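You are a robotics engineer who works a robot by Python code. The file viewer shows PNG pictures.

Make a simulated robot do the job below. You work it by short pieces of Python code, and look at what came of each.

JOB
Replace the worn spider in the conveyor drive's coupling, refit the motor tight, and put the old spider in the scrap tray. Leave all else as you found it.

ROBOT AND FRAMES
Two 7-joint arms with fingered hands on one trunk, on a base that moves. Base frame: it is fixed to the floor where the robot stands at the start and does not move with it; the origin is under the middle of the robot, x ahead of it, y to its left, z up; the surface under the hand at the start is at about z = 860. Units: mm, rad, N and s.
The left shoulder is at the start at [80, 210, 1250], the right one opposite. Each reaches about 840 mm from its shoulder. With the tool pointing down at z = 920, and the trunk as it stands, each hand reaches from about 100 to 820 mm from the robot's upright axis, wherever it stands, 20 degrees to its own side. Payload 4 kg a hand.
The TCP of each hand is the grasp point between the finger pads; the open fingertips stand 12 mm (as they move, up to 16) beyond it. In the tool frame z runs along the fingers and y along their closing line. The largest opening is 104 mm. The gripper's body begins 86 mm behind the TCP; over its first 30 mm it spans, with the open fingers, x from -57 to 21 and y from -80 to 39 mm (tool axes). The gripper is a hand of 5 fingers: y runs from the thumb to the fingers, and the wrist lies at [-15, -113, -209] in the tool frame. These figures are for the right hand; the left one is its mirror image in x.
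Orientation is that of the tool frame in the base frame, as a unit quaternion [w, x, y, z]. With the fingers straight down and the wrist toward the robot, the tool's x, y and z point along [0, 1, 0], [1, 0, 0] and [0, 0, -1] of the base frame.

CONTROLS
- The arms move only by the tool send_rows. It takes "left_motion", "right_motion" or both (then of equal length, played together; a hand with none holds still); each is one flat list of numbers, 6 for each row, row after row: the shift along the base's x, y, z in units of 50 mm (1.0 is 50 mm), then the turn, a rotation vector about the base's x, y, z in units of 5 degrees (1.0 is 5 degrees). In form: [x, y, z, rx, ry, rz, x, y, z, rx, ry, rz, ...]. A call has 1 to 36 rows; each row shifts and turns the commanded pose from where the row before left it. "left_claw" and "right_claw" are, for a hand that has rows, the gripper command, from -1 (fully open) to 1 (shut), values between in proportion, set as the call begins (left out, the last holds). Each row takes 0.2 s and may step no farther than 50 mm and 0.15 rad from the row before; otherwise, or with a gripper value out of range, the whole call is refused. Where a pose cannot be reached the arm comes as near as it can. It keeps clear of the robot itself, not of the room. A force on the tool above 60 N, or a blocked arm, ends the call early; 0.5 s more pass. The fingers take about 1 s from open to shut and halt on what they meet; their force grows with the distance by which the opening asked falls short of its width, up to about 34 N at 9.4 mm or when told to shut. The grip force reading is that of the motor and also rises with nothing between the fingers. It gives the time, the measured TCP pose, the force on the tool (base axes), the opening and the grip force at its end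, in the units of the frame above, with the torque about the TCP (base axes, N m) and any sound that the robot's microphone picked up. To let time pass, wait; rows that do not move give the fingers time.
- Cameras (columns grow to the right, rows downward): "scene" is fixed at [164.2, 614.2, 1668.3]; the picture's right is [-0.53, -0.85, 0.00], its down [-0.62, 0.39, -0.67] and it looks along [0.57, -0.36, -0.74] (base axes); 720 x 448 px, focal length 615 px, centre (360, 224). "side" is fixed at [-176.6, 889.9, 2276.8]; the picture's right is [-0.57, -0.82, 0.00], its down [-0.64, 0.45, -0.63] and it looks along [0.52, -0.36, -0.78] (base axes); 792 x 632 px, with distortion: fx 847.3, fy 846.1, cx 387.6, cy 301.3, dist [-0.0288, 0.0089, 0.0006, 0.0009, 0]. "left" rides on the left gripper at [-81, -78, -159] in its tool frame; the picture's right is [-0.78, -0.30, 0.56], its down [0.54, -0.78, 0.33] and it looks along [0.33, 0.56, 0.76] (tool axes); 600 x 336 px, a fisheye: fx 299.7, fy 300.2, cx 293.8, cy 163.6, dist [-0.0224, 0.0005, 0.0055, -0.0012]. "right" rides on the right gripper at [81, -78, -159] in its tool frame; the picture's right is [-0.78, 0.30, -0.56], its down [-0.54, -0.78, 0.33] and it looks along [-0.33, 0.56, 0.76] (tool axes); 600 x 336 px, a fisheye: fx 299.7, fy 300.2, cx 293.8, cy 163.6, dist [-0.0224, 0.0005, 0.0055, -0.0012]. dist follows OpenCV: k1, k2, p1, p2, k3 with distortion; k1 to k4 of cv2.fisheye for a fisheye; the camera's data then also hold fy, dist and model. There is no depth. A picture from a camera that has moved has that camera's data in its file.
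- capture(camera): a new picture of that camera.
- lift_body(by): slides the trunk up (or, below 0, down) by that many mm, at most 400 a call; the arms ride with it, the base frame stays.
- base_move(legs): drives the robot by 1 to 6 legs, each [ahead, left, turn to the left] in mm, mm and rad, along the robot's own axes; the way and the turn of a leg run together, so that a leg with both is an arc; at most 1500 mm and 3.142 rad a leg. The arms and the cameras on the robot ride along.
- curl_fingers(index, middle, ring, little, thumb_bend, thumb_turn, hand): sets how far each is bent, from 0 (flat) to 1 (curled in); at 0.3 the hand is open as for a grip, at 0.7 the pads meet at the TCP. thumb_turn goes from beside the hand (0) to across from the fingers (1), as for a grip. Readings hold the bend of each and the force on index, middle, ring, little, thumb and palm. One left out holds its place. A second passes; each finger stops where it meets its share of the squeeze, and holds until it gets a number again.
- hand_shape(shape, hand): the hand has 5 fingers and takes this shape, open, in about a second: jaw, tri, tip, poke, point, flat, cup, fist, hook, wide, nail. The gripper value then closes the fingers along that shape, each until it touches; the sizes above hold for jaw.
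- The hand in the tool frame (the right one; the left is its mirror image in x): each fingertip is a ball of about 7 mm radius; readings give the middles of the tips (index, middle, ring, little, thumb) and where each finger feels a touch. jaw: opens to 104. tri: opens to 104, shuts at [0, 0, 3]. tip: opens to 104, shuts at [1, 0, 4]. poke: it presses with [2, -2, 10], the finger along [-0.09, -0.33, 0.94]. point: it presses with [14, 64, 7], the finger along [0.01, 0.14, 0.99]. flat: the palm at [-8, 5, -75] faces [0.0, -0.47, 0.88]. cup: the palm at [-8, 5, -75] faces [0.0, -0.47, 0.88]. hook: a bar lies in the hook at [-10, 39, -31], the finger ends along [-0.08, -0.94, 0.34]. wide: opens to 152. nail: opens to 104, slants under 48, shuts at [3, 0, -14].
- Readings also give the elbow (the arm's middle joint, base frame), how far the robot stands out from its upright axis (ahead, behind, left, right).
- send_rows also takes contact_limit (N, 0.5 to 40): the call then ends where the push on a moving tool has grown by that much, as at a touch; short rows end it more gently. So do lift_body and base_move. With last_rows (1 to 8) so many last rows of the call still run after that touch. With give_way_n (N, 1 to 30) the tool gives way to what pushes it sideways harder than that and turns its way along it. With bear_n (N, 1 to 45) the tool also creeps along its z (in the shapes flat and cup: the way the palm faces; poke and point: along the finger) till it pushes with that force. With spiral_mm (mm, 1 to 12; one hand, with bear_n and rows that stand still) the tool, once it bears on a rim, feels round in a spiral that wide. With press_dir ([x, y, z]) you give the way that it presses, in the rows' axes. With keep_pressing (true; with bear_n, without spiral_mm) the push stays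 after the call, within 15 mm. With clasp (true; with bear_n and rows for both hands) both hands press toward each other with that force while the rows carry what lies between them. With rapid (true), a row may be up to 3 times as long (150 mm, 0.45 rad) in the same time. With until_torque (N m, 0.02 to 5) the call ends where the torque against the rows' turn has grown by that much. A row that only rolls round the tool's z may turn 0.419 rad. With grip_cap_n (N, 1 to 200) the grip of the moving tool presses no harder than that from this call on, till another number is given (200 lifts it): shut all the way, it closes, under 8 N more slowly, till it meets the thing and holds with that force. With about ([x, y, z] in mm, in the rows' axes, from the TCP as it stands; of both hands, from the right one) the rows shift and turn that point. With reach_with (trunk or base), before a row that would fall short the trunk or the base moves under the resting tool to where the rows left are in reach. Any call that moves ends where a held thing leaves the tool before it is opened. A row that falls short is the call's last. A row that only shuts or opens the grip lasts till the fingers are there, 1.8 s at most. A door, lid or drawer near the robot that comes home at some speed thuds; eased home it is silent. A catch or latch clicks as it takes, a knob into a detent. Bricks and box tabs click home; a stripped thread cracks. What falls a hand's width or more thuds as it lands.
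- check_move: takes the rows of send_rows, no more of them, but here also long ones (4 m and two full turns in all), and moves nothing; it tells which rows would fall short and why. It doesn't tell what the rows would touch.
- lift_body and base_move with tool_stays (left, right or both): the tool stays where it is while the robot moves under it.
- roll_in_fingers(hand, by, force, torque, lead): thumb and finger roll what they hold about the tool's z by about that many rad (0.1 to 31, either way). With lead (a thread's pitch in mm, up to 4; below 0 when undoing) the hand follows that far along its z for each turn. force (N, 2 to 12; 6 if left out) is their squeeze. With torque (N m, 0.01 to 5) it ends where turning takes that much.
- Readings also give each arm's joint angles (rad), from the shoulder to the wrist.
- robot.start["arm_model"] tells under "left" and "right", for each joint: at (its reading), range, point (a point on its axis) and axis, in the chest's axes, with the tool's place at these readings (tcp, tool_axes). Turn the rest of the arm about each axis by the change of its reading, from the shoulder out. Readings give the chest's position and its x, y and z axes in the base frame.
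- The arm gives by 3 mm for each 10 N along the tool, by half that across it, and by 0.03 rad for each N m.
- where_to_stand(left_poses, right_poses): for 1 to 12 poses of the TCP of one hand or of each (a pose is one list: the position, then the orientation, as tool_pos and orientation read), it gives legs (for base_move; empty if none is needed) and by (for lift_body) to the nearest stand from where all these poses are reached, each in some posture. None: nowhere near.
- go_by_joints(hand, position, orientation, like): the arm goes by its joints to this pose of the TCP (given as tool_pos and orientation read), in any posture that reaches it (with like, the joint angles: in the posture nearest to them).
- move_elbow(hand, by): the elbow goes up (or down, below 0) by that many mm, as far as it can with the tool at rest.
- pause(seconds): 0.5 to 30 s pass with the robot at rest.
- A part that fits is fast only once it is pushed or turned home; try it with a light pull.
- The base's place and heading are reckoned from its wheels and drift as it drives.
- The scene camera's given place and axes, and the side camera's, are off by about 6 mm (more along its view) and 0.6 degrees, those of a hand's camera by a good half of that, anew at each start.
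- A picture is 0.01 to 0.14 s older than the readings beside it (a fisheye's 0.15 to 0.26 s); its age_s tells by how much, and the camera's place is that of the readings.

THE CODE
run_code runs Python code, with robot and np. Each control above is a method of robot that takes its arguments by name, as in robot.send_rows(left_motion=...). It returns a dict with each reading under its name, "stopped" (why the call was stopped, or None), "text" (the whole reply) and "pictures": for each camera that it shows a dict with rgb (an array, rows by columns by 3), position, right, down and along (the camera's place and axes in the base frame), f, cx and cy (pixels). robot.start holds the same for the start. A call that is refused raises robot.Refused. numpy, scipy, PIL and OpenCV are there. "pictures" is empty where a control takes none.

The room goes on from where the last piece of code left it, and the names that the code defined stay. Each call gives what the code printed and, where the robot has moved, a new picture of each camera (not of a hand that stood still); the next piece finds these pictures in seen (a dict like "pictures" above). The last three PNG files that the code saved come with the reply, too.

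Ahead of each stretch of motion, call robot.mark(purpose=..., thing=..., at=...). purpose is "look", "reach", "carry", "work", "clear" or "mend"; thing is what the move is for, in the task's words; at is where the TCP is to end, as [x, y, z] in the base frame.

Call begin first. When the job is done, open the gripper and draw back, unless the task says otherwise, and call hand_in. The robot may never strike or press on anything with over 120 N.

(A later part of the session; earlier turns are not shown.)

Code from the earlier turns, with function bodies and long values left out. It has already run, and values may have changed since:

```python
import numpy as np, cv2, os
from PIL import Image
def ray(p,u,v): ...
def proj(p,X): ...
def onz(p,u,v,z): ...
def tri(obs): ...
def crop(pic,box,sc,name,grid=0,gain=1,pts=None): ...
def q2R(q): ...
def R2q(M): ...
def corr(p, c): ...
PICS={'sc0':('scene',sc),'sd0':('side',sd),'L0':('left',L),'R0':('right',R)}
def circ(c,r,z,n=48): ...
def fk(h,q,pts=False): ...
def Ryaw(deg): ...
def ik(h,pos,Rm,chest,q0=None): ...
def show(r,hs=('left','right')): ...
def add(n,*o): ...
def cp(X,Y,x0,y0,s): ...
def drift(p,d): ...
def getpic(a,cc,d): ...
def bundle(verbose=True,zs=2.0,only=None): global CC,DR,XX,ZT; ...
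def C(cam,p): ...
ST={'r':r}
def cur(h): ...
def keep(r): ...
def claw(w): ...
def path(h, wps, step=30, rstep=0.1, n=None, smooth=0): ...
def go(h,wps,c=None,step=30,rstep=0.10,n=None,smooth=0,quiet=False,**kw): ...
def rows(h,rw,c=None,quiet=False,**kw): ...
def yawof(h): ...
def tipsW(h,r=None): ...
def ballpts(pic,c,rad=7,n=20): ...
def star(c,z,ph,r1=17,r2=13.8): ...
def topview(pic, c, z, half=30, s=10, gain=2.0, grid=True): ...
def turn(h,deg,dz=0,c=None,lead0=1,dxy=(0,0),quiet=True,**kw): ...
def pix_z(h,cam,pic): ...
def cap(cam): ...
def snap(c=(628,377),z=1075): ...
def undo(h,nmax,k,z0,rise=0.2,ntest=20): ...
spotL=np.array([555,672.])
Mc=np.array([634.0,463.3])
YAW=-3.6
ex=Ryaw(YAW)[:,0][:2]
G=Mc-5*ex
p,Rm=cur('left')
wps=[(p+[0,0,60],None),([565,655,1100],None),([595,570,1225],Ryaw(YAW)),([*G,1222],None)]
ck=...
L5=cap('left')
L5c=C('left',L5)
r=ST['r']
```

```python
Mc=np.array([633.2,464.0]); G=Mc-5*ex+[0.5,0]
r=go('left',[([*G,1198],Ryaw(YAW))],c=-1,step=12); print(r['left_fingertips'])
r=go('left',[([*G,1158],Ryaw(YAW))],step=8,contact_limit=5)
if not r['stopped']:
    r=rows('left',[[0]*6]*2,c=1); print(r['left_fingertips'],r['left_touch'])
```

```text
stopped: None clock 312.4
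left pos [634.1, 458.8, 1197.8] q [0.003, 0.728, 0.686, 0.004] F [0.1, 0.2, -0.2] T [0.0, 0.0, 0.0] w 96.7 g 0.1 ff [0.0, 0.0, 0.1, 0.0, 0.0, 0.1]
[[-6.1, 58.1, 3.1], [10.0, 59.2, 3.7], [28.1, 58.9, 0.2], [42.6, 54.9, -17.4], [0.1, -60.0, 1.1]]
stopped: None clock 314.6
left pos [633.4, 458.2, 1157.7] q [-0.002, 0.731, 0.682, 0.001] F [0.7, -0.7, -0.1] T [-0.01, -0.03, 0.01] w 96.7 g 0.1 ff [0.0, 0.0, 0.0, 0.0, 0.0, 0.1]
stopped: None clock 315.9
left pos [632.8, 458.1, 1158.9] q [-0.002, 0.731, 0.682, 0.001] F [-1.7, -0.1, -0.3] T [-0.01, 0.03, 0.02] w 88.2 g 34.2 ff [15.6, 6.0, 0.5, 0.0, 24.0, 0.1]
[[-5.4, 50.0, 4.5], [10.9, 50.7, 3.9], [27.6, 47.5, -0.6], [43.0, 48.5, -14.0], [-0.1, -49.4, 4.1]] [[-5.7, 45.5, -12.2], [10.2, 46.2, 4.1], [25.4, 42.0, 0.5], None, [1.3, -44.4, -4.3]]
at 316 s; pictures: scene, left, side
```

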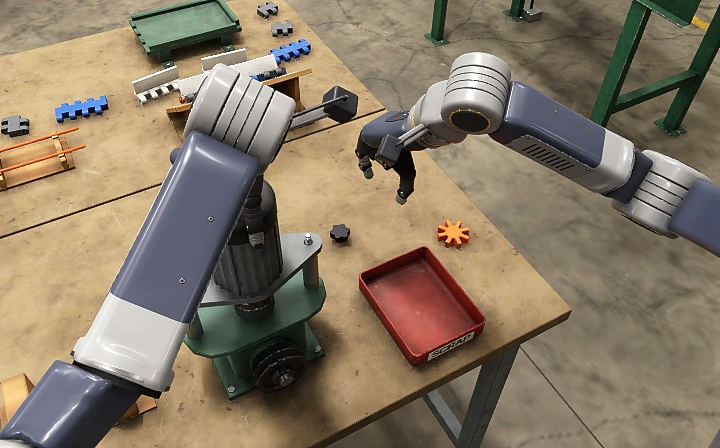

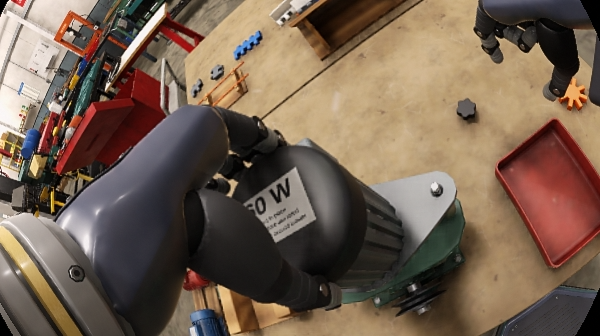

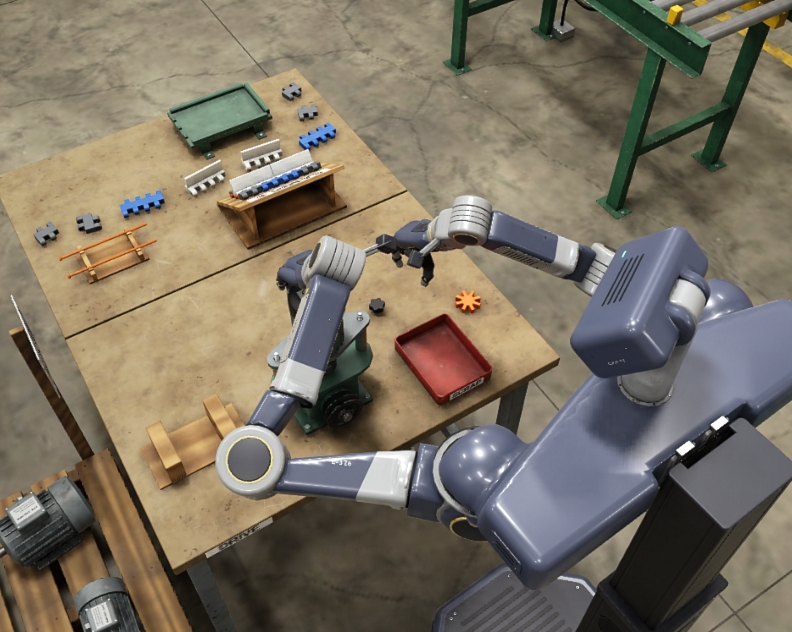

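```python
SEAT=cur('left'); P6=dict(seen); P6['right']=cap('right')
robot.mark(purpose='carry',thing='motor',at=[680,715,1030])
r=rows('left',[[0,0,2/50,0,0,0]]*6+[[0]*6]*2); print(r['left_mean force'],r['left_fingertips'],r['left_touch'],yawof('left'))
L7=cap('left'); S7=cap('scene')
Image.fromarray(np.hstack([crop(P6['left'],(220,120,470,320),3,None,20,1.7),crop(L7,(220,120,470,320),3,None,20,1.7)])).save('a.png')
Image.fromarray(np.hstack([crop(P6['scene'],(200,210,340,340),5,None,20,1.7),crop(S7,(200,210,340,340),5,None,20,1.7)])).save('b.png')
```

```text
stopped: None clock 317.6
left pos [635.0, 460.4, 1159.9] q [-0.005, 0.732, 0.681, -0.003] F [0.6, 0.3, -24.5] T [0.0, 0.1, -0.04] w 88.5 g 34.0 ff [21.2, 10.4, 4.2, 0.0, 35.8, 0.0]
[-0.53, -0.54, -24.51] [[-7.3, 49.8, 4.0], [10.9, 50.7, 3.9], [28.5, 46.3, 0.2], [43.1, 46.8, -13.2], [-1.2, -48.0, 3.4]] [[-6.1, 46.6, 2.5], [10.2, 47.4, 3.7], [25.1, 41.2, 0.2], None, [-0.8, -43.1, -3.1]] [ 0.16  0.65 -4.13]
at 318 s; pictures: scene, side, a.png, b.png
```

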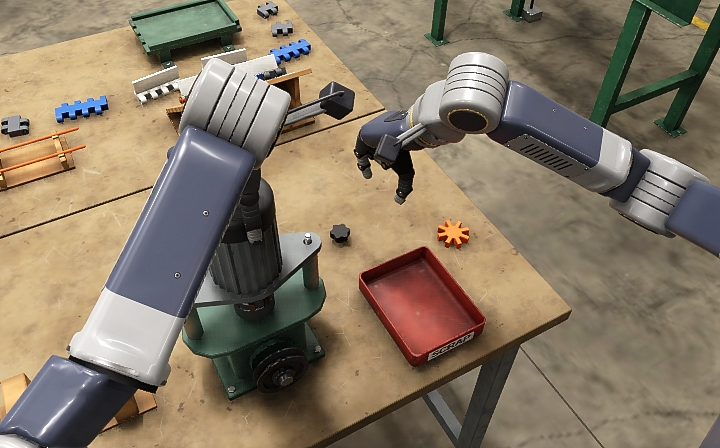

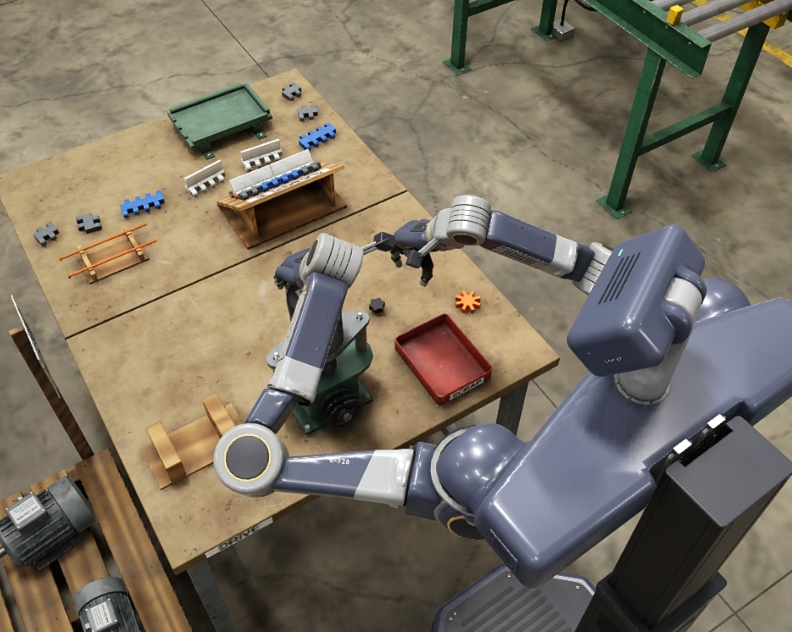

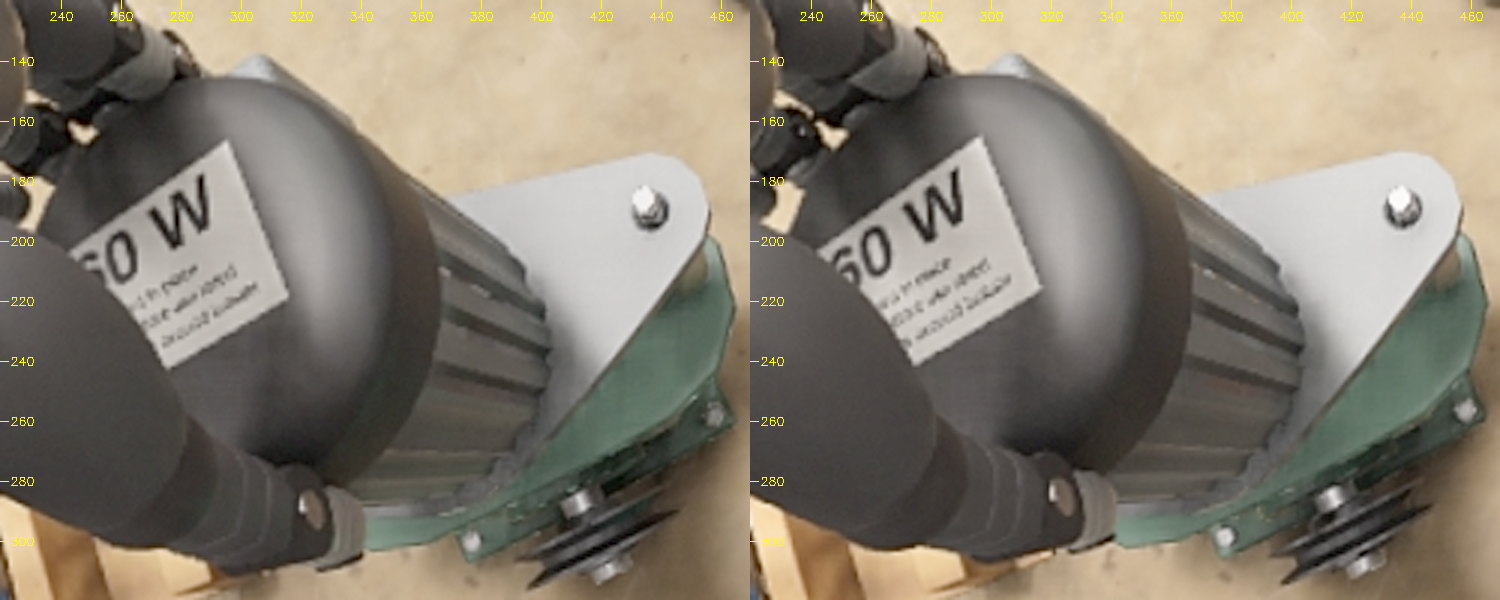

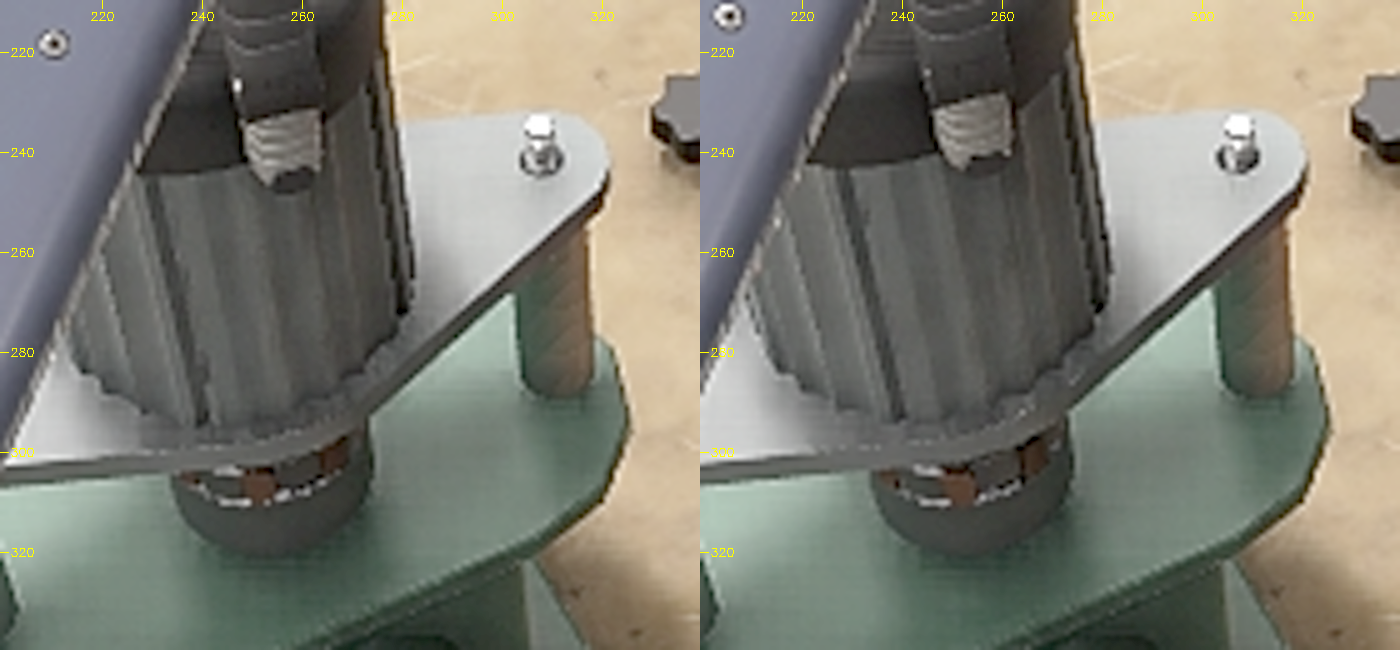

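```python
r=rows('left',[[0,0,2.5/50,0,0,0]]*4+[[0]*6]*2); print(r['left_mean force'],r['left_fingertips'],r['left_touch'],yawof('left'))
if not r['stopped'] and r['left_mean force'][2]>-28:
    r=rows('left',[[0,0,4/50,0,0,0]]*6+[[0]*6]*2); print(r['left_mean force'],r['left_fingertips'],r['left_touch'],yawof('left'))
L8=cap('left'); S8=cap('scene')
Image.fromarray(np.hstack([crop(L7,(220,120,470,320),3,None,20,1.7),crop(L8,(220,120,470,320),3,None,20,1.7)])).save('a.png')
Image.fromarray(np.hstack([crop(S7,(200,210,340,340),5,None,20,1.7),crop(S8,(200,210,340,340),5,None,20,1.7)])).save('b.png')
```

```text
stopped: None clock 319.8
left pos [633.9, 459.0, 1180.6] q [-0.004, 0.732, 0.681, 0.0] F [1.4, 0.1, -25.6] T [0.0, -0.05, -0.09] w 88.4 g 33.9 ff [21.7, 10.5, 4.1, 0.0, 33.7, 0.1]
[0.24, 0.56, -25.58] [[-6.7, 50.8, 4.4], [11.9, 50.8, 3.9], [28.5, 46.3, 0.2], [43.1, 46.8, -13.2], [-1.8, -48.2, 3.6]] [[-6.5, 45.8, -0.8], [10.9, 47.5, 4.5], [26.0, 40.8, 0.1], None, [-1.1, -42.7, -1.8]] [ 0.32  0.32 -4.13]
stopped: None clock 321.4
left pos [633.6, 459.8, 1202.1] q [-0.004, 0.731, 0.682, -0.002] F [-0.5, 0.4, -25.7] T [-0.05, 0.06, -0.04] w 88.4 g 33.8 ff [21.7, 10.1, 3.4, 0.0, 33.7, 0.1]
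[-0.41, -0.22, -25.45] [[-6.7, 50.8, 4.4], [11.9, 50.8, 3.9], [28.5, 46.3, 0.2], [43.1, 46.8, -13.2], [-1.8, -48.2, 3.6]] [[-5.5, 46.5, -1.1], [11.1, 47.0, 3.8], [25.2, 40.3, 0.2], None, [-0.3, -42.7, -2.5]] [ 0.16  0.49 -3.97]
at 321 s; pictures: scene, left, side, a.png, b.png
```

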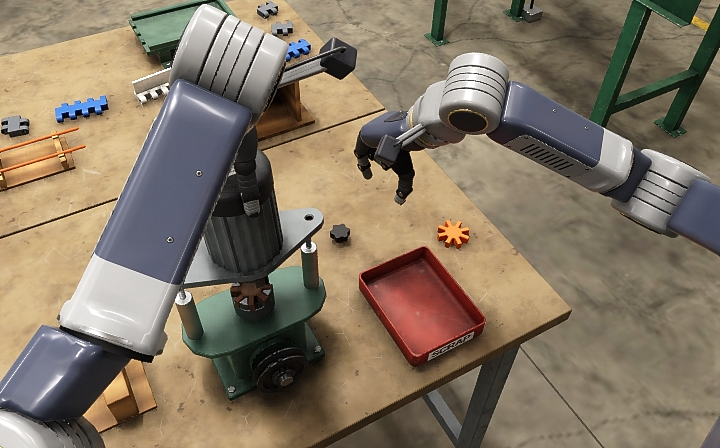

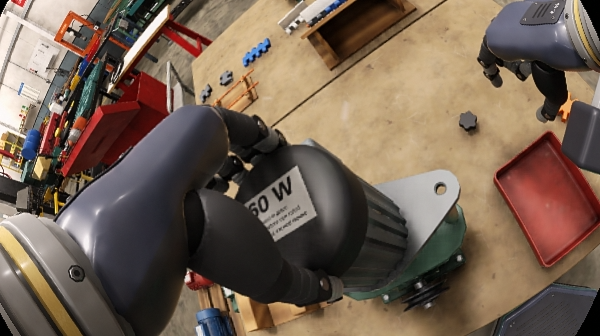

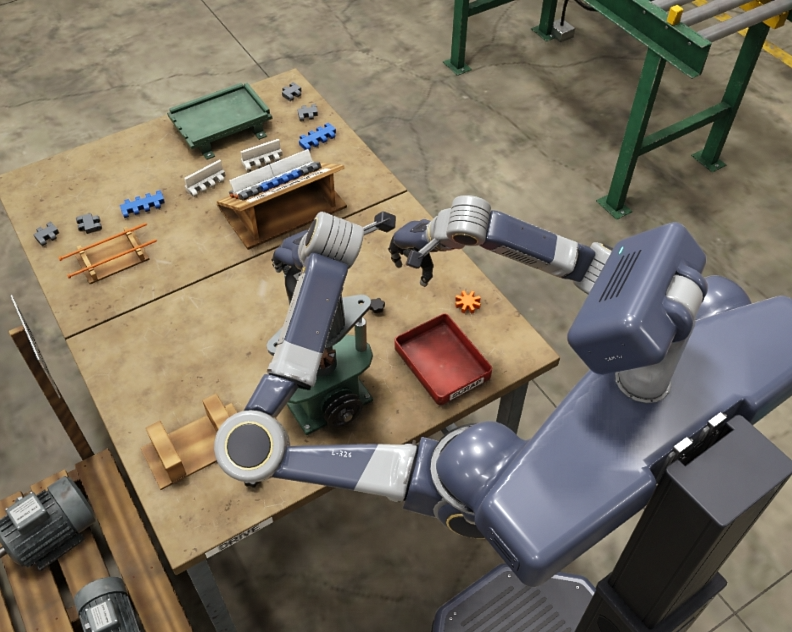

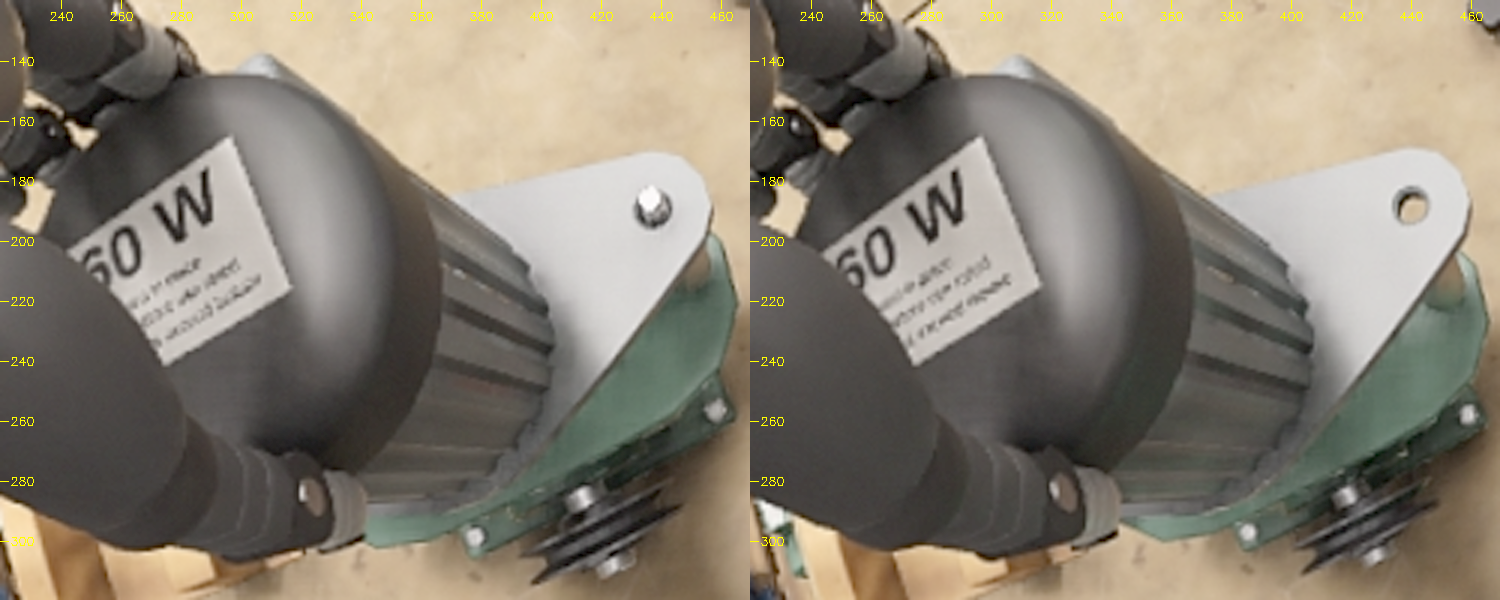

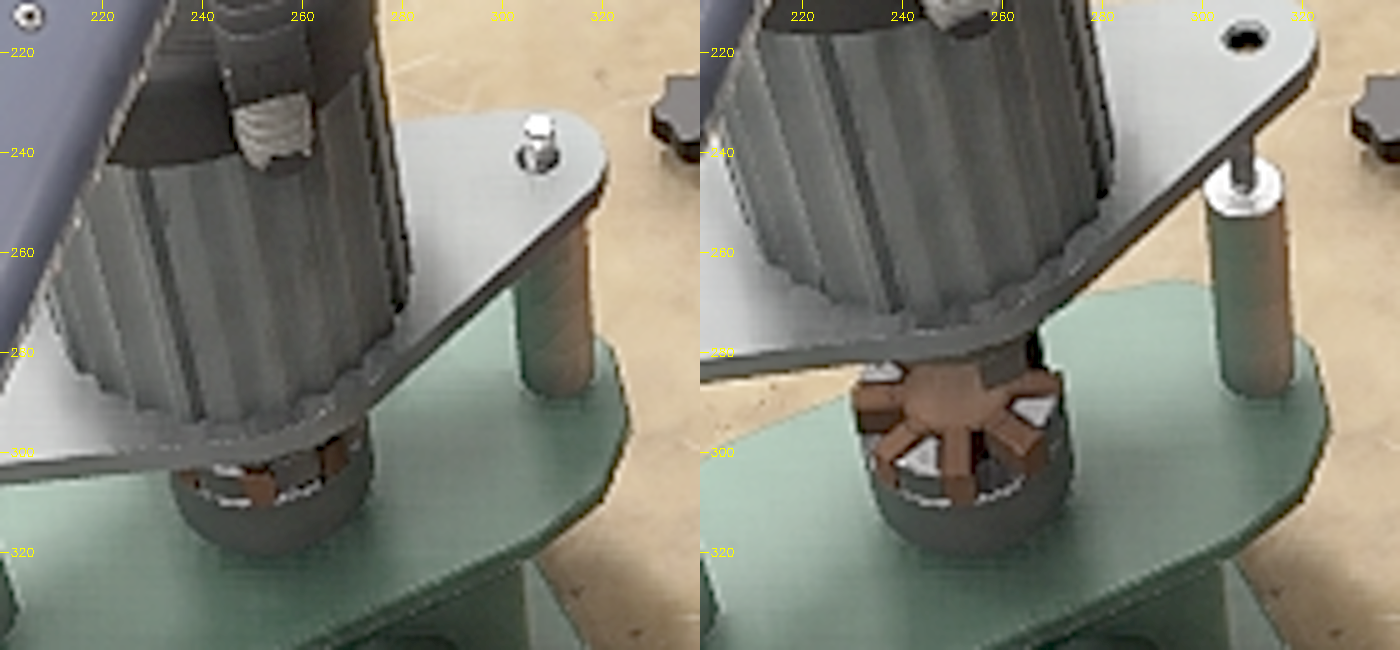

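```python
CR=(XX['crR1']+XX['crR4']+XX['crL2']+XX['crL3'])/4; print(CR,XX['crR1'],XX['crR4'],XX['crL2'],XX['crL3'])
GC=CR[:2]+[0.3,1.0]-5.3*ex
p,Rm=cur('left')
wps=[([p[0],p[1],1256],None),([p[0]+8,p[1]+40,1262],None),([660,620,1256],None),([676,700,1200],None),([*GC,1150],None),([*GC,1105],None)]
rw=path('left',wps,step=22,smooth=2); print(len(rw)//6)
ck=robot.check_move(left_motion=rw); print(ck['text'][:100])
pp=p+np.cumsum(np.array(rw).reshape(-1,6)[:,:3]*50,0); print(pp.round())
```

```text
[678.65629864 720.01165301 920.46981073] [724.88852073 674.32927614 920.69425325] [626.73648783 680.32902742 920.06862074] [729.97404065 759.49379476 920.99046515] [633.02614534 765.89451371 920.1259038 ]
22
every row is in reach
left fingertips at the last pose, as now bent (base frame): [[729.0, 704.0, 11
[[ 634.  460. 1216.]
 [ 634.  461. 1232.]
 [ 635.  466. 1247.]
 [ 637.  477. 1256.]
 [ 640.  494. 1260.]
 [ 644.  513. 1261.]
 [ 647.  533. 1260.]
 [ 650.  552. 1259.]
 [ 653.  571. 1258.]
 [ 656.  590. 1257.]
 [ 658.  609. 1254.]
 [ 662.  627. 1248.]
 [ 665.  643. 1239.]
 [ 668.  659. 1229.]
 [ 671.  675. 1217.]
 [ 674.  689. 1205.]
 [ 676.  700. 1190.]
 [ 677.  708. 1173.]
 [ 678.  713. 1154.]
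 [ 678.  715. 1136.]
 [ 679.  716. 1119.]
 [ 679.  716. 1105.]]
at 321 s; pictures: scene, side
```

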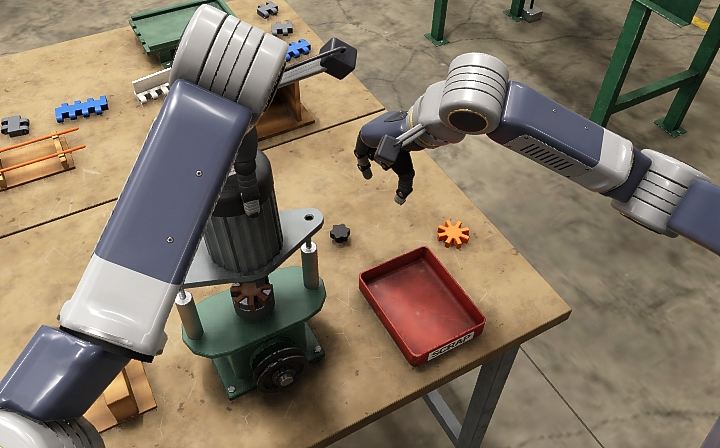

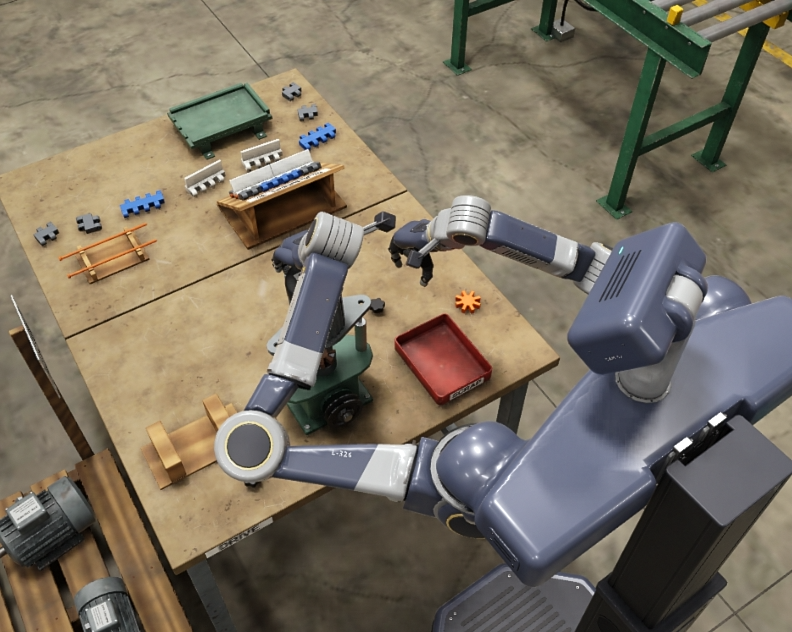

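```python
r=rows('left',rw); print(r['left_fingertips'],r['left_touch'],yawof('left'),r['left_elbow'])
L9=cap('left'); S9=cap('scene'); D9=cap('side')
Image.fromarray(np.hstack([crop(L8,(220,120,470,320),3,None,20,1.7),crop(L9,(220,120,470,320),3,None,20,1.7)])).save('a.png')
crop(S9,(170,215,340,370),7,'b.png',20,1.6)
```

```text
stopped: None clock 326.9
left pos [680.5, 714.5, 1105.9] q [-0.004, 0.731, 0.682, -0.003] F [0.5, 0.9, -25.6] T [-0.01, 0.1, -0.01] w 88.4 g 34.2 ff [20.9, 9.9, 3.6, 0.0, 32.8, 0.0]
[[-6.7, 50.8, 4.4], [11.9, 50.8, 3.9], [28.5, 46.3, 0.2], [43.1, 46.8, -13.2], [-1.8, -48.2, 3.6]] [[-5.3, 46.4, -0.7], [11.5, 46.6, 4.1], [25.4, 40.8, -0.3], None, [-1.2, -43.3, -1.4]] [ 0.08  0.57 -3.97] [295.0, 757.0, 1190.8]
at 327 s; pictures: scene, left, side, a.png, b.png
```

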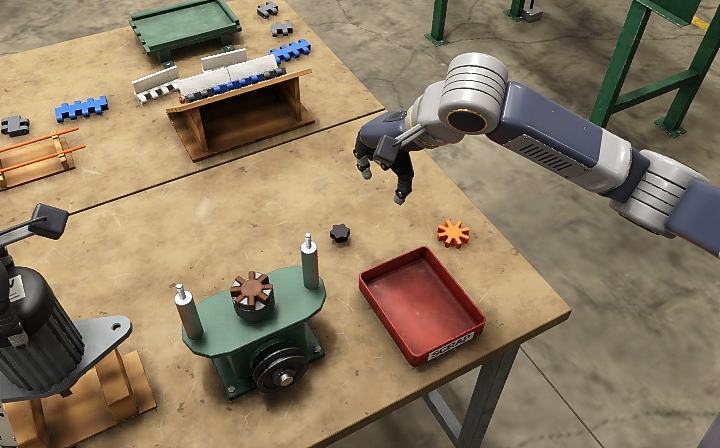

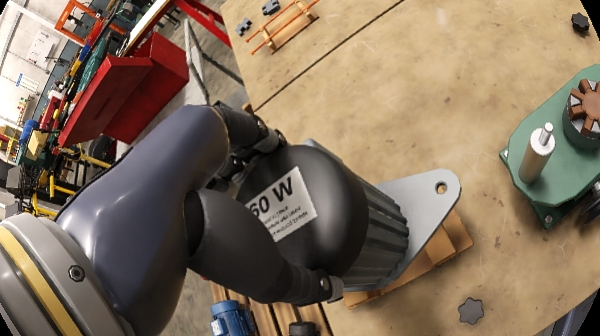

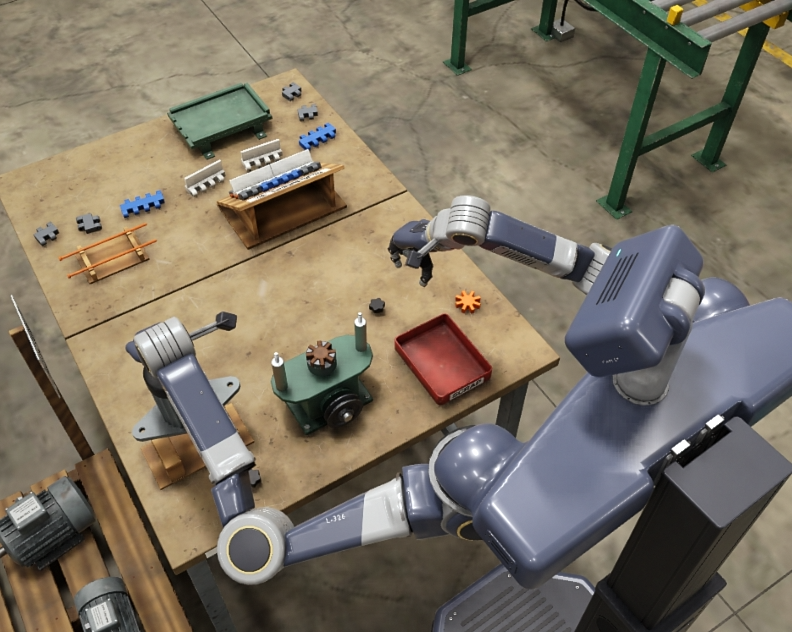

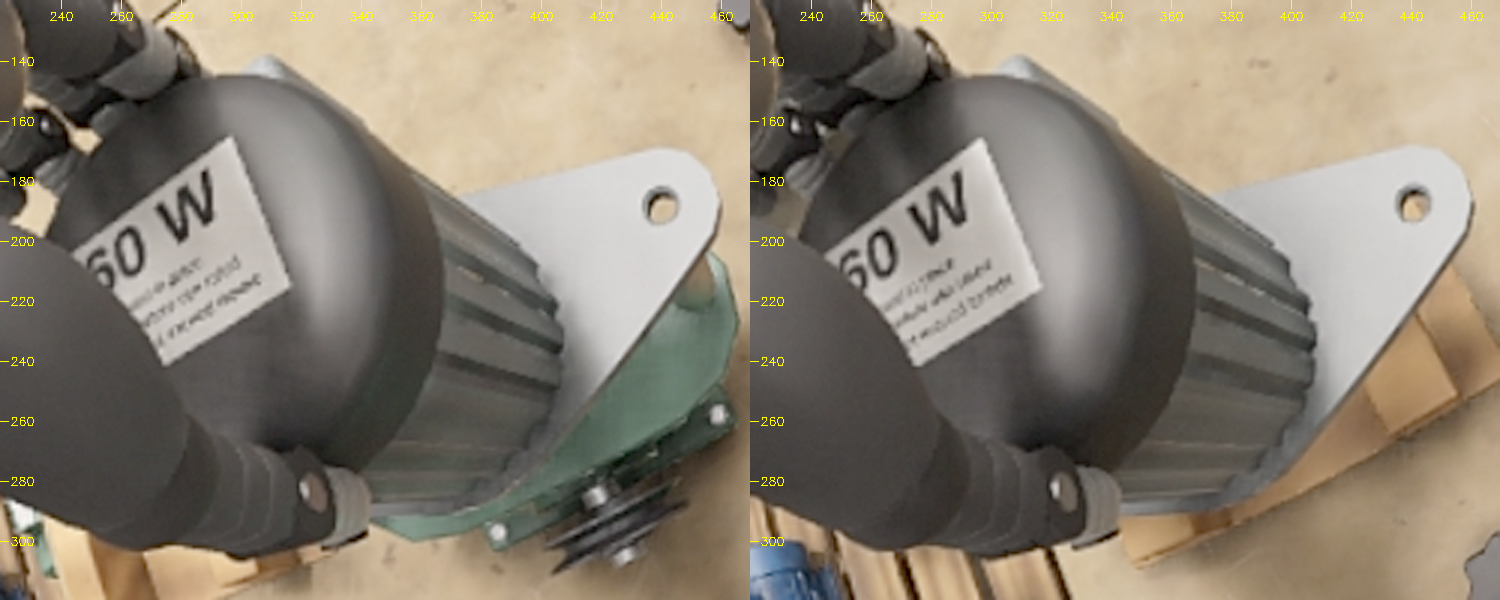

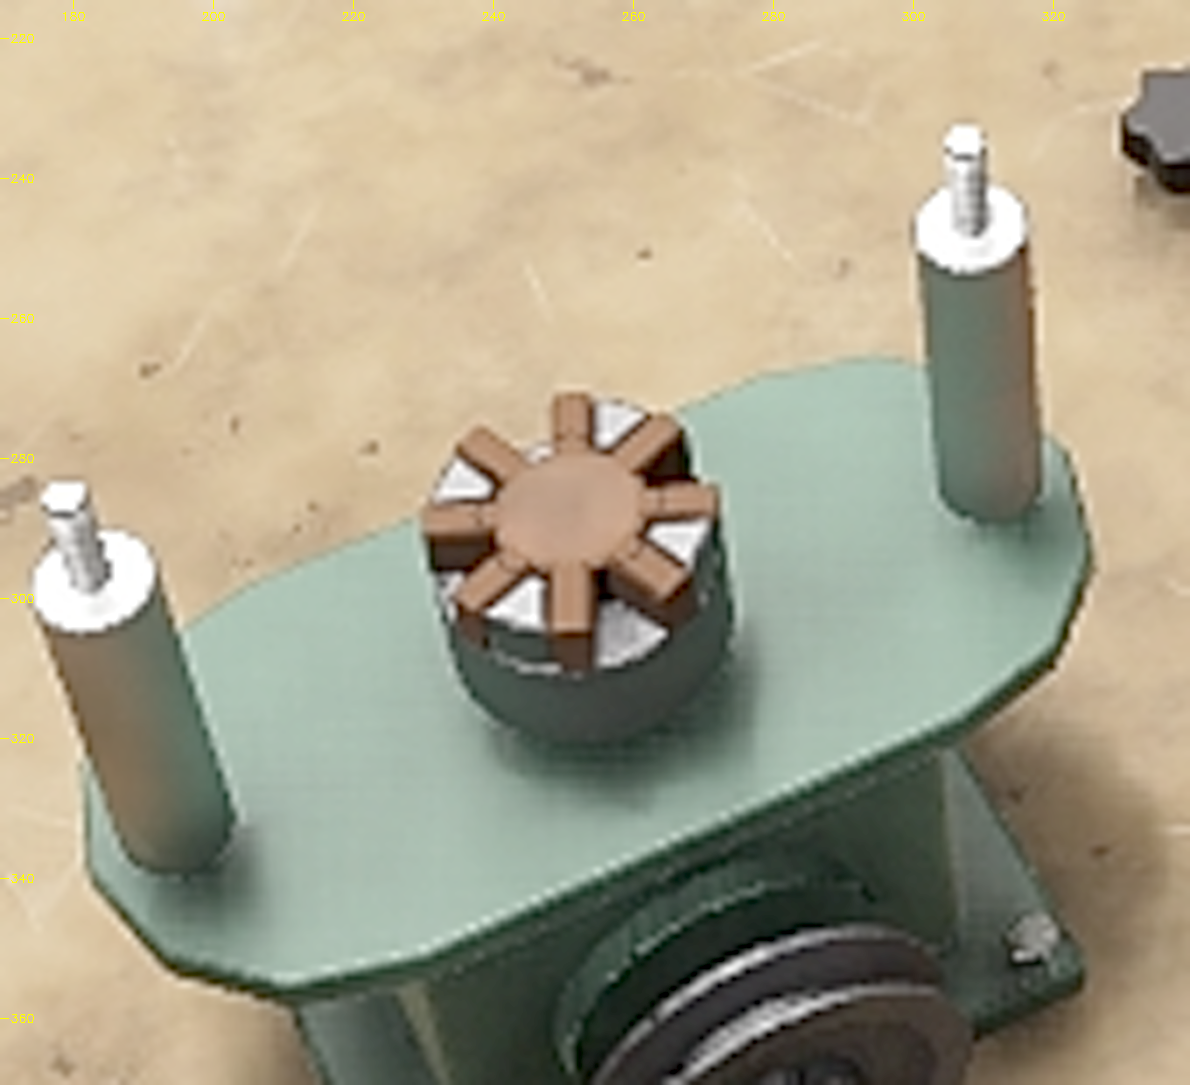

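```python
r=go('left',[([*GC,1047],None)],step=12)
r=rows('left',[[0,0,-2.5/50,0,0,0]]*12,contact_limit=16)
print(r['text'][:60],yawof('left'))
r=keep(robot.pause(seconds=1.0)); show(r,['left']); print(r['left_mean force'])
```

```text
stopped: None clock 328.6
left pos [676.2, 716.0, 1049.2] q [-0.004, 0.731, 0.682, -0.003] F [0.5, -0.7, -25.4] T [-0.03, 0.09, 0.0] w 88.4 g 34.4 ff [20.7, 10.0, 3.7, 0.0, 32.7, 0.1]
stopped: stopped in row 9 (left hand): the force on the tool changed by as much as was asked; the commanded pose now lies on the row's line, as far along as the tool got clock 330.8
left pos [679.3, 715.5, 1038.8] q [-0.003, 0.732, 0.681, 0.004] F [0.6, -0.7, -19.8] T [0.06, -0.12, 0.02] w 88.4 g 34.4 ff [20.4, 10.3, 3.4, 0.0, 32.7, 0.0]
clock: 330.8
left_tool_pos: [679.3, 715.5, 1038.8]
left_orie [ 0.57 -0.08 -4.13]
stopped: None clock 331.8
left pos [679.2, 715.4, 1038.7] q [-0.002, 0.732, 0.681, 0.004] F [0.5, 0.0, -19.0] T [0.1, -0.12, 0.03] w 88.4 g 34.1 ff [20.3, 10.3, 3.4, 0.0, 32.7, 0.1]
[0.04, 0.25, -20.01]
at 332 s; pictures: scene, left, side
```

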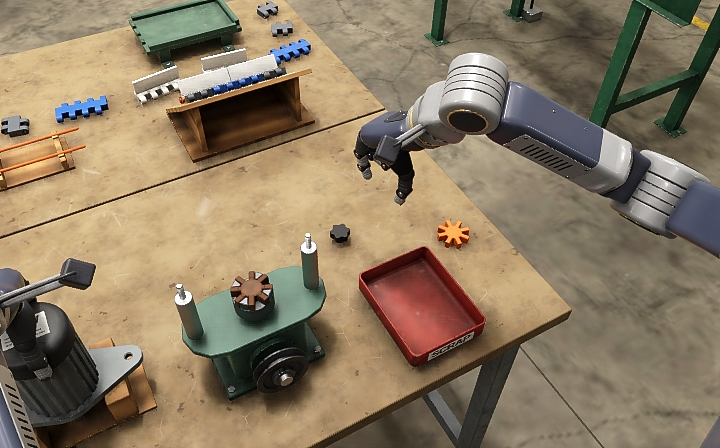

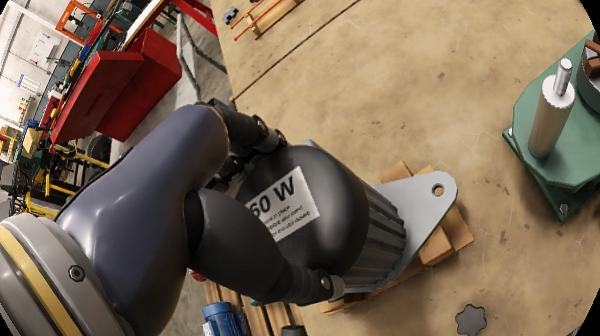

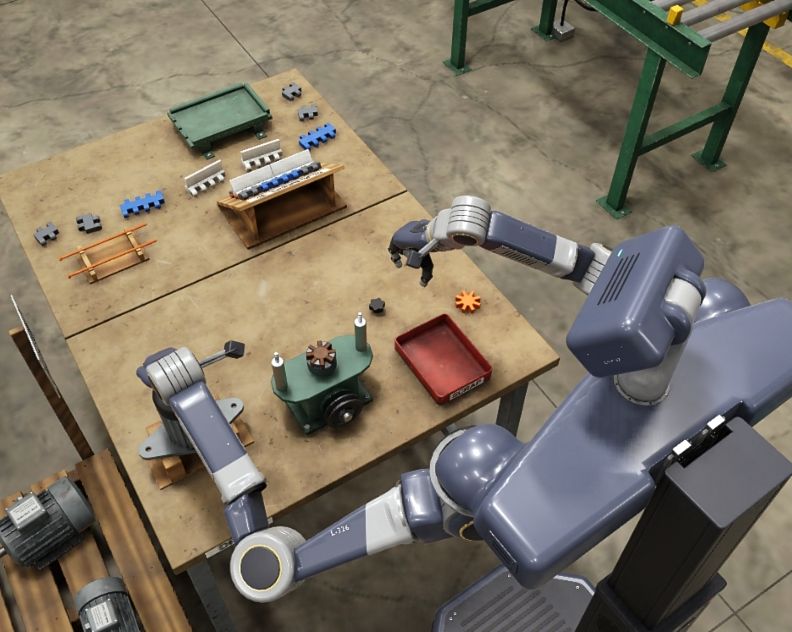

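```python
r=rows('left',[[0,0,-2/50,0,0,0]]*3+[[0]*6]*2); print(r['left_mean force'])
S10=cap('scene');D10=cap('side');R10=cap('right');L10=cap('left')
Hc=np.array([633.2,463.2])
ims=[topview(C('scene',S10),Hc,1005,35,8,1.5),topview(C('side',D10),Hc,1005,35,8,1.5),topview(C('left',L9),Hc,1005,35,8,1.5)]
Image.fromarray(np.hstack(ims)).save('a.png')
Nc=XX['spider'][:2]
ims=[topview(C('scene',S10),Nc,873.5,35,8,1.),topview(C('side',D10),Nc,873.5,35,8,1.),topview(C('right',R10),Nc,873.5,35,8,1.)]
Image.fromarray(np.hstack(ims)).save('b.png')
a=crop(D10,(265,305,375,400),7,None,20,1.5); b=crop(L9,(505,70,600,165),7,None,20,1.5)
Image.fromarray(np.hstack([a,b])).save('c.png')
```

```text
stopped: None clock 332.8
left pos [677.4, 716.8, 1038.3] q [0.003, 0.73, 0.683, 0.004] F [-1.5, 0.7, -8.1] T [0.1, -0.33, 0.09] w 88.4 g 34.0 ff [19.6, 9.9, 3.5, 0.0, 33.1, 0.0]
[-0.67, 1.16, -9.15]
at 333 s; pictures: scene, side, a.png, b.png, c.png
```

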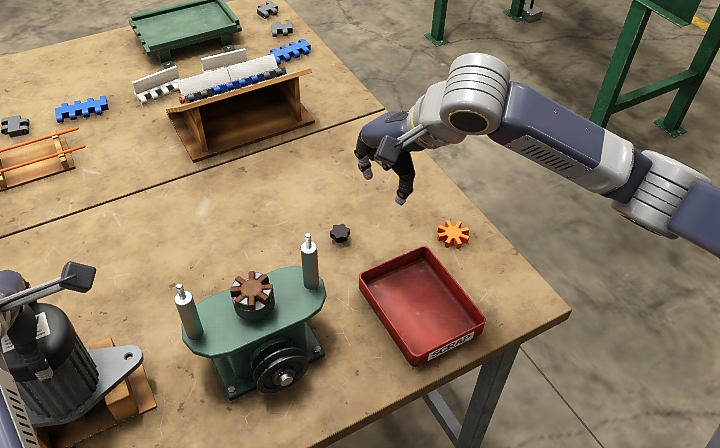

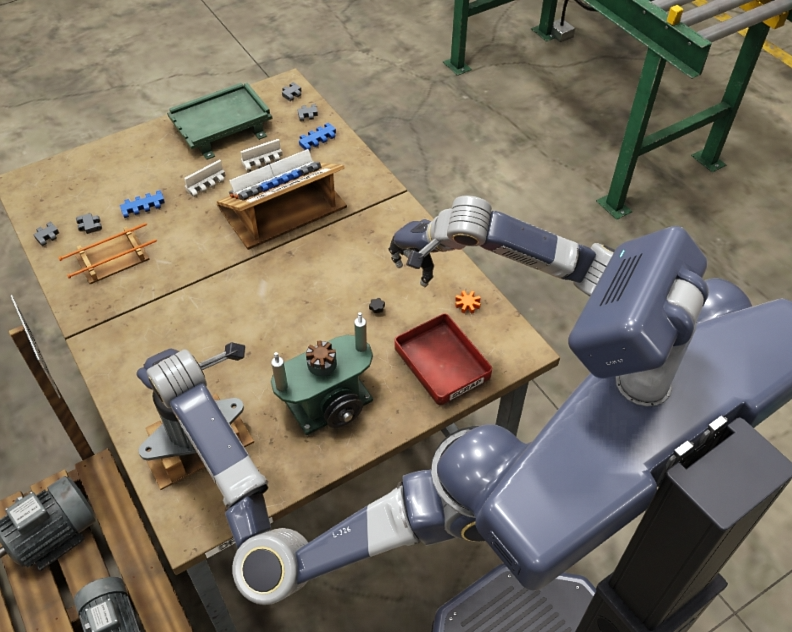

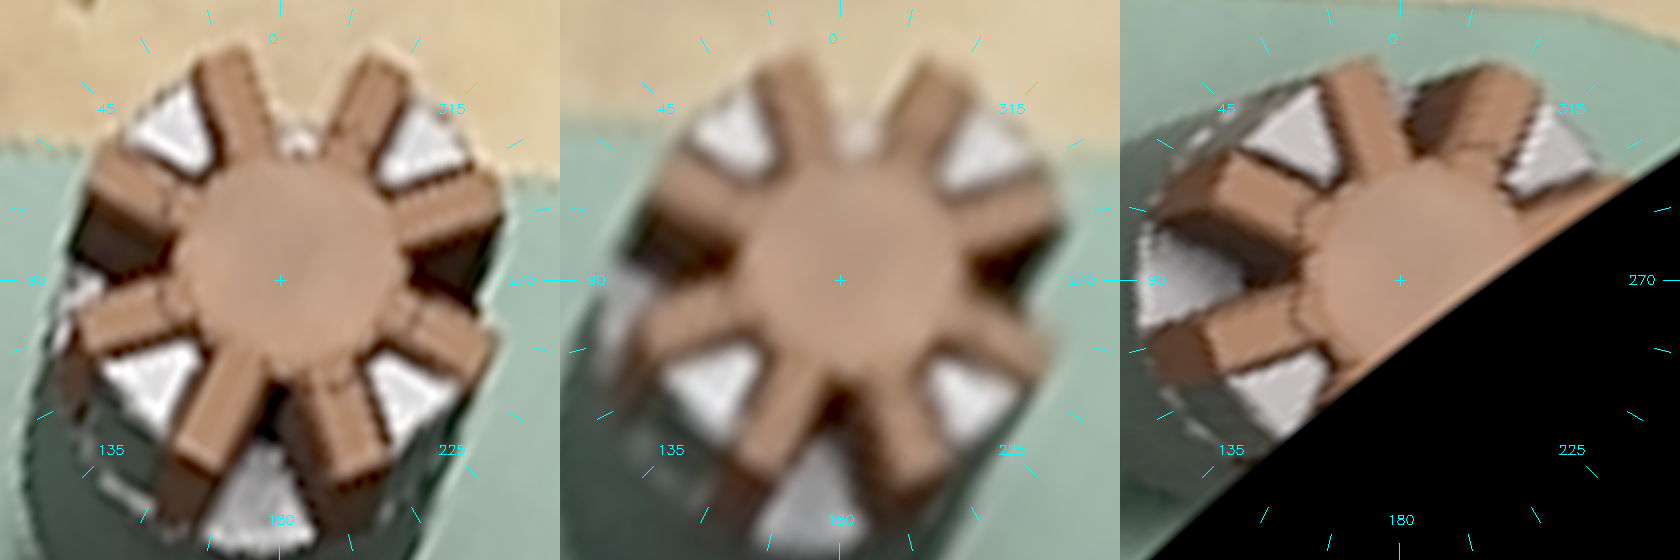

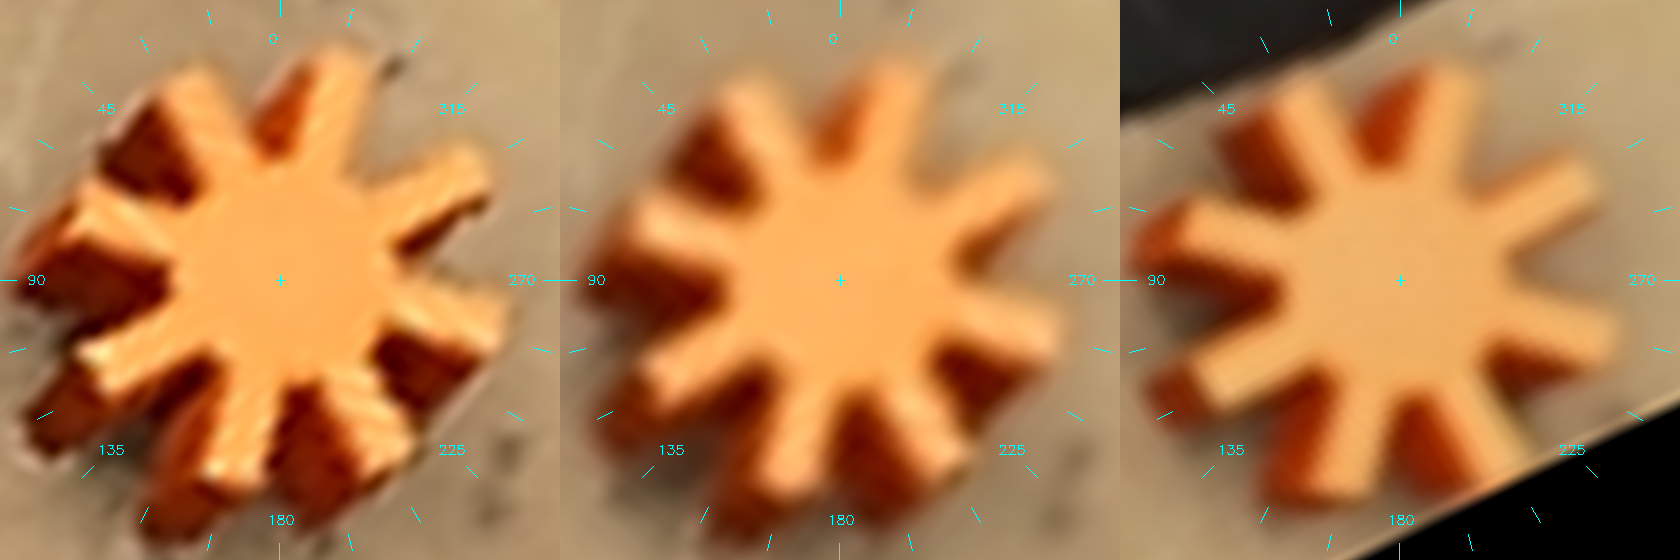

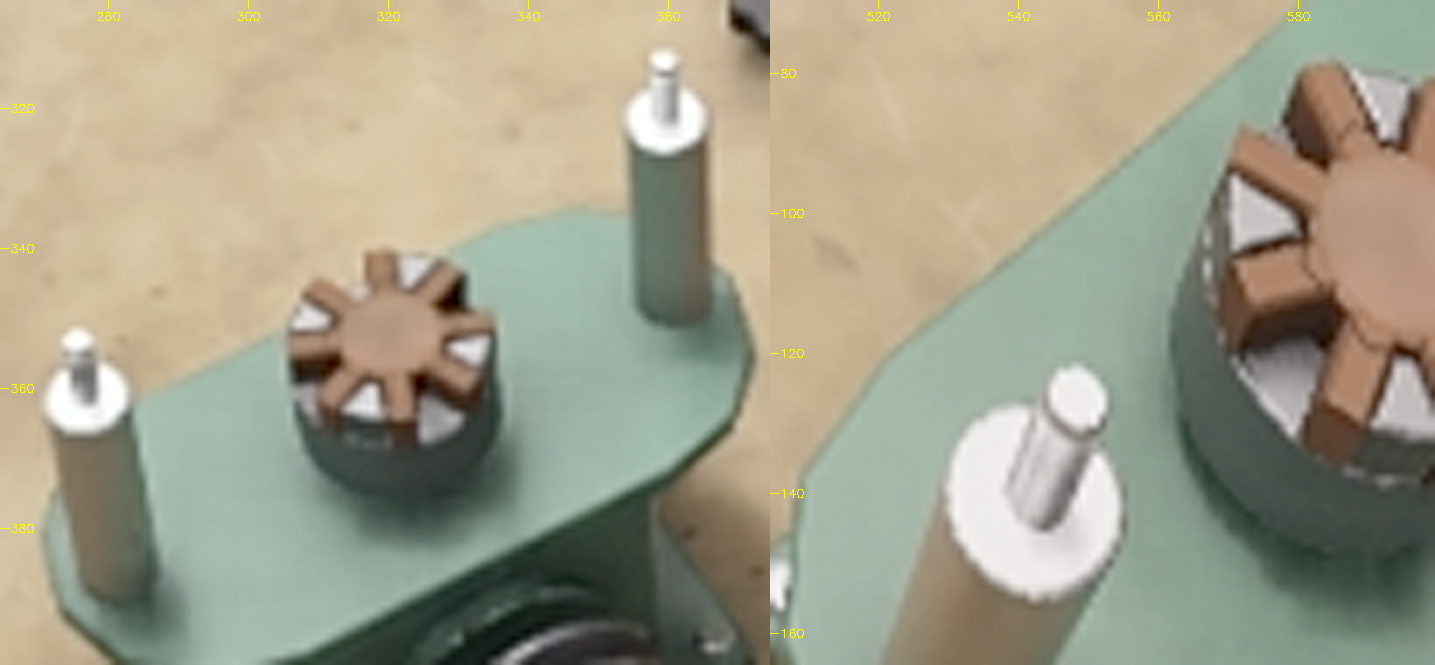

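```python
Hc=np.array([633.4,464.0])
wps=[([648,320,1100],Ryaw(3)),([636,420,1100],Ryaw(YAW)),([*Hc,1085],None),([*Hc,1036],None)]
rw=path('right',wps,step=26,smooth=1)
print((cur('right')[0]+np.cumsum(np.array(rw).reshape(-1,6)[:,:3]*50,0)).round())
ck=robot.check_move(right_motion=rw+[0,0,-0.6,0,0,0]); print(ck['text'])
if ck['text'].startswith('every row'):
    robot.mark(purpose='reach',thing='worn spider',at=[633,464,1005])
    r=rows('right',rw,c=claw(64)); show(r,['left']); print(r['right_fingertips'],r['right_joint angles'],yawof('right'))
    R11=cap('right'); R11c=C('right',R11); tw=tipsW('right')
    crop(R11c,(200,140,350,310),6,'a.png',20,1.5,np.vstack([ballpts(R11c,tw[0]),ballpts(R11c,tw[4]),circ(Hc,27.5,1007.5)]))
    Image.fromarray(topview(R11c,Hc,1007.5,35,12,1.5)).save('b.png')
```

```text
[[ 659.  250. 1065.]
 [ 656.  269. 1074.]
 [ 653.  290. 1085.]
 [ 649.  312. 1094.]
 [ 646.  335. 1099.]
 [ 643.  358. 1100.]
 [ 641.  382. 1100.]
 [ 638.  406. 1099.]
 [ 636.  429. 1096.]
 [ 634.  450. 1087.]
 [ 634.  461. 1071.]
 [ 633.  464. 1052.]
 [ 633.  464. 1036.]]
every row is in reach
right fingertips at the last pose, as now bent (base frame): [[664.0, 463.0, 1002.0], [628.0, 456.0, 1053.0], [624.0, 440.0, 1061.0], [622.0, 428.0, 1068.0], [600.0, 467.0, 1003.0]]
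stopped: None clock 335.9
right pos [633.4, 465.9, 1034.9] q [0.001, 0.728, 0.686, 0.002] F [-0.1, -0.8, 0.7] T [0.01, 0.0, 0.04] w 65.1 g 0.1 ff [0.0, 0.0, 0.0, 0.0, 0.0, 0.0]
stopped: None clock 335.9
left pos [677.2, 716.7, 1038.2] q [0.003, 0.73, 0.683, 0.004] F [-1.5, 2.1, -7.3] T [0.09, -0.43, 0.03] w 88.3 g 33.8 ff [19.5, 9.9, 3.7, 0.1, 33.1, 0.0]
[[0.4, 39.0, 5.0], [-8.6, -4.2, -47.4], [-24.7, -6.7, -55.5], [-37.4, -7.8, -62.2], [0.2, -39.8, 3.2]] [-0.433, 1.307, -1.021, 0.925, 0.398, -1.585, 1.183] [ 0.08 -0.24 -3.4 ]
at 336 s; pictures: scene, right, side, a.png, b.png
```

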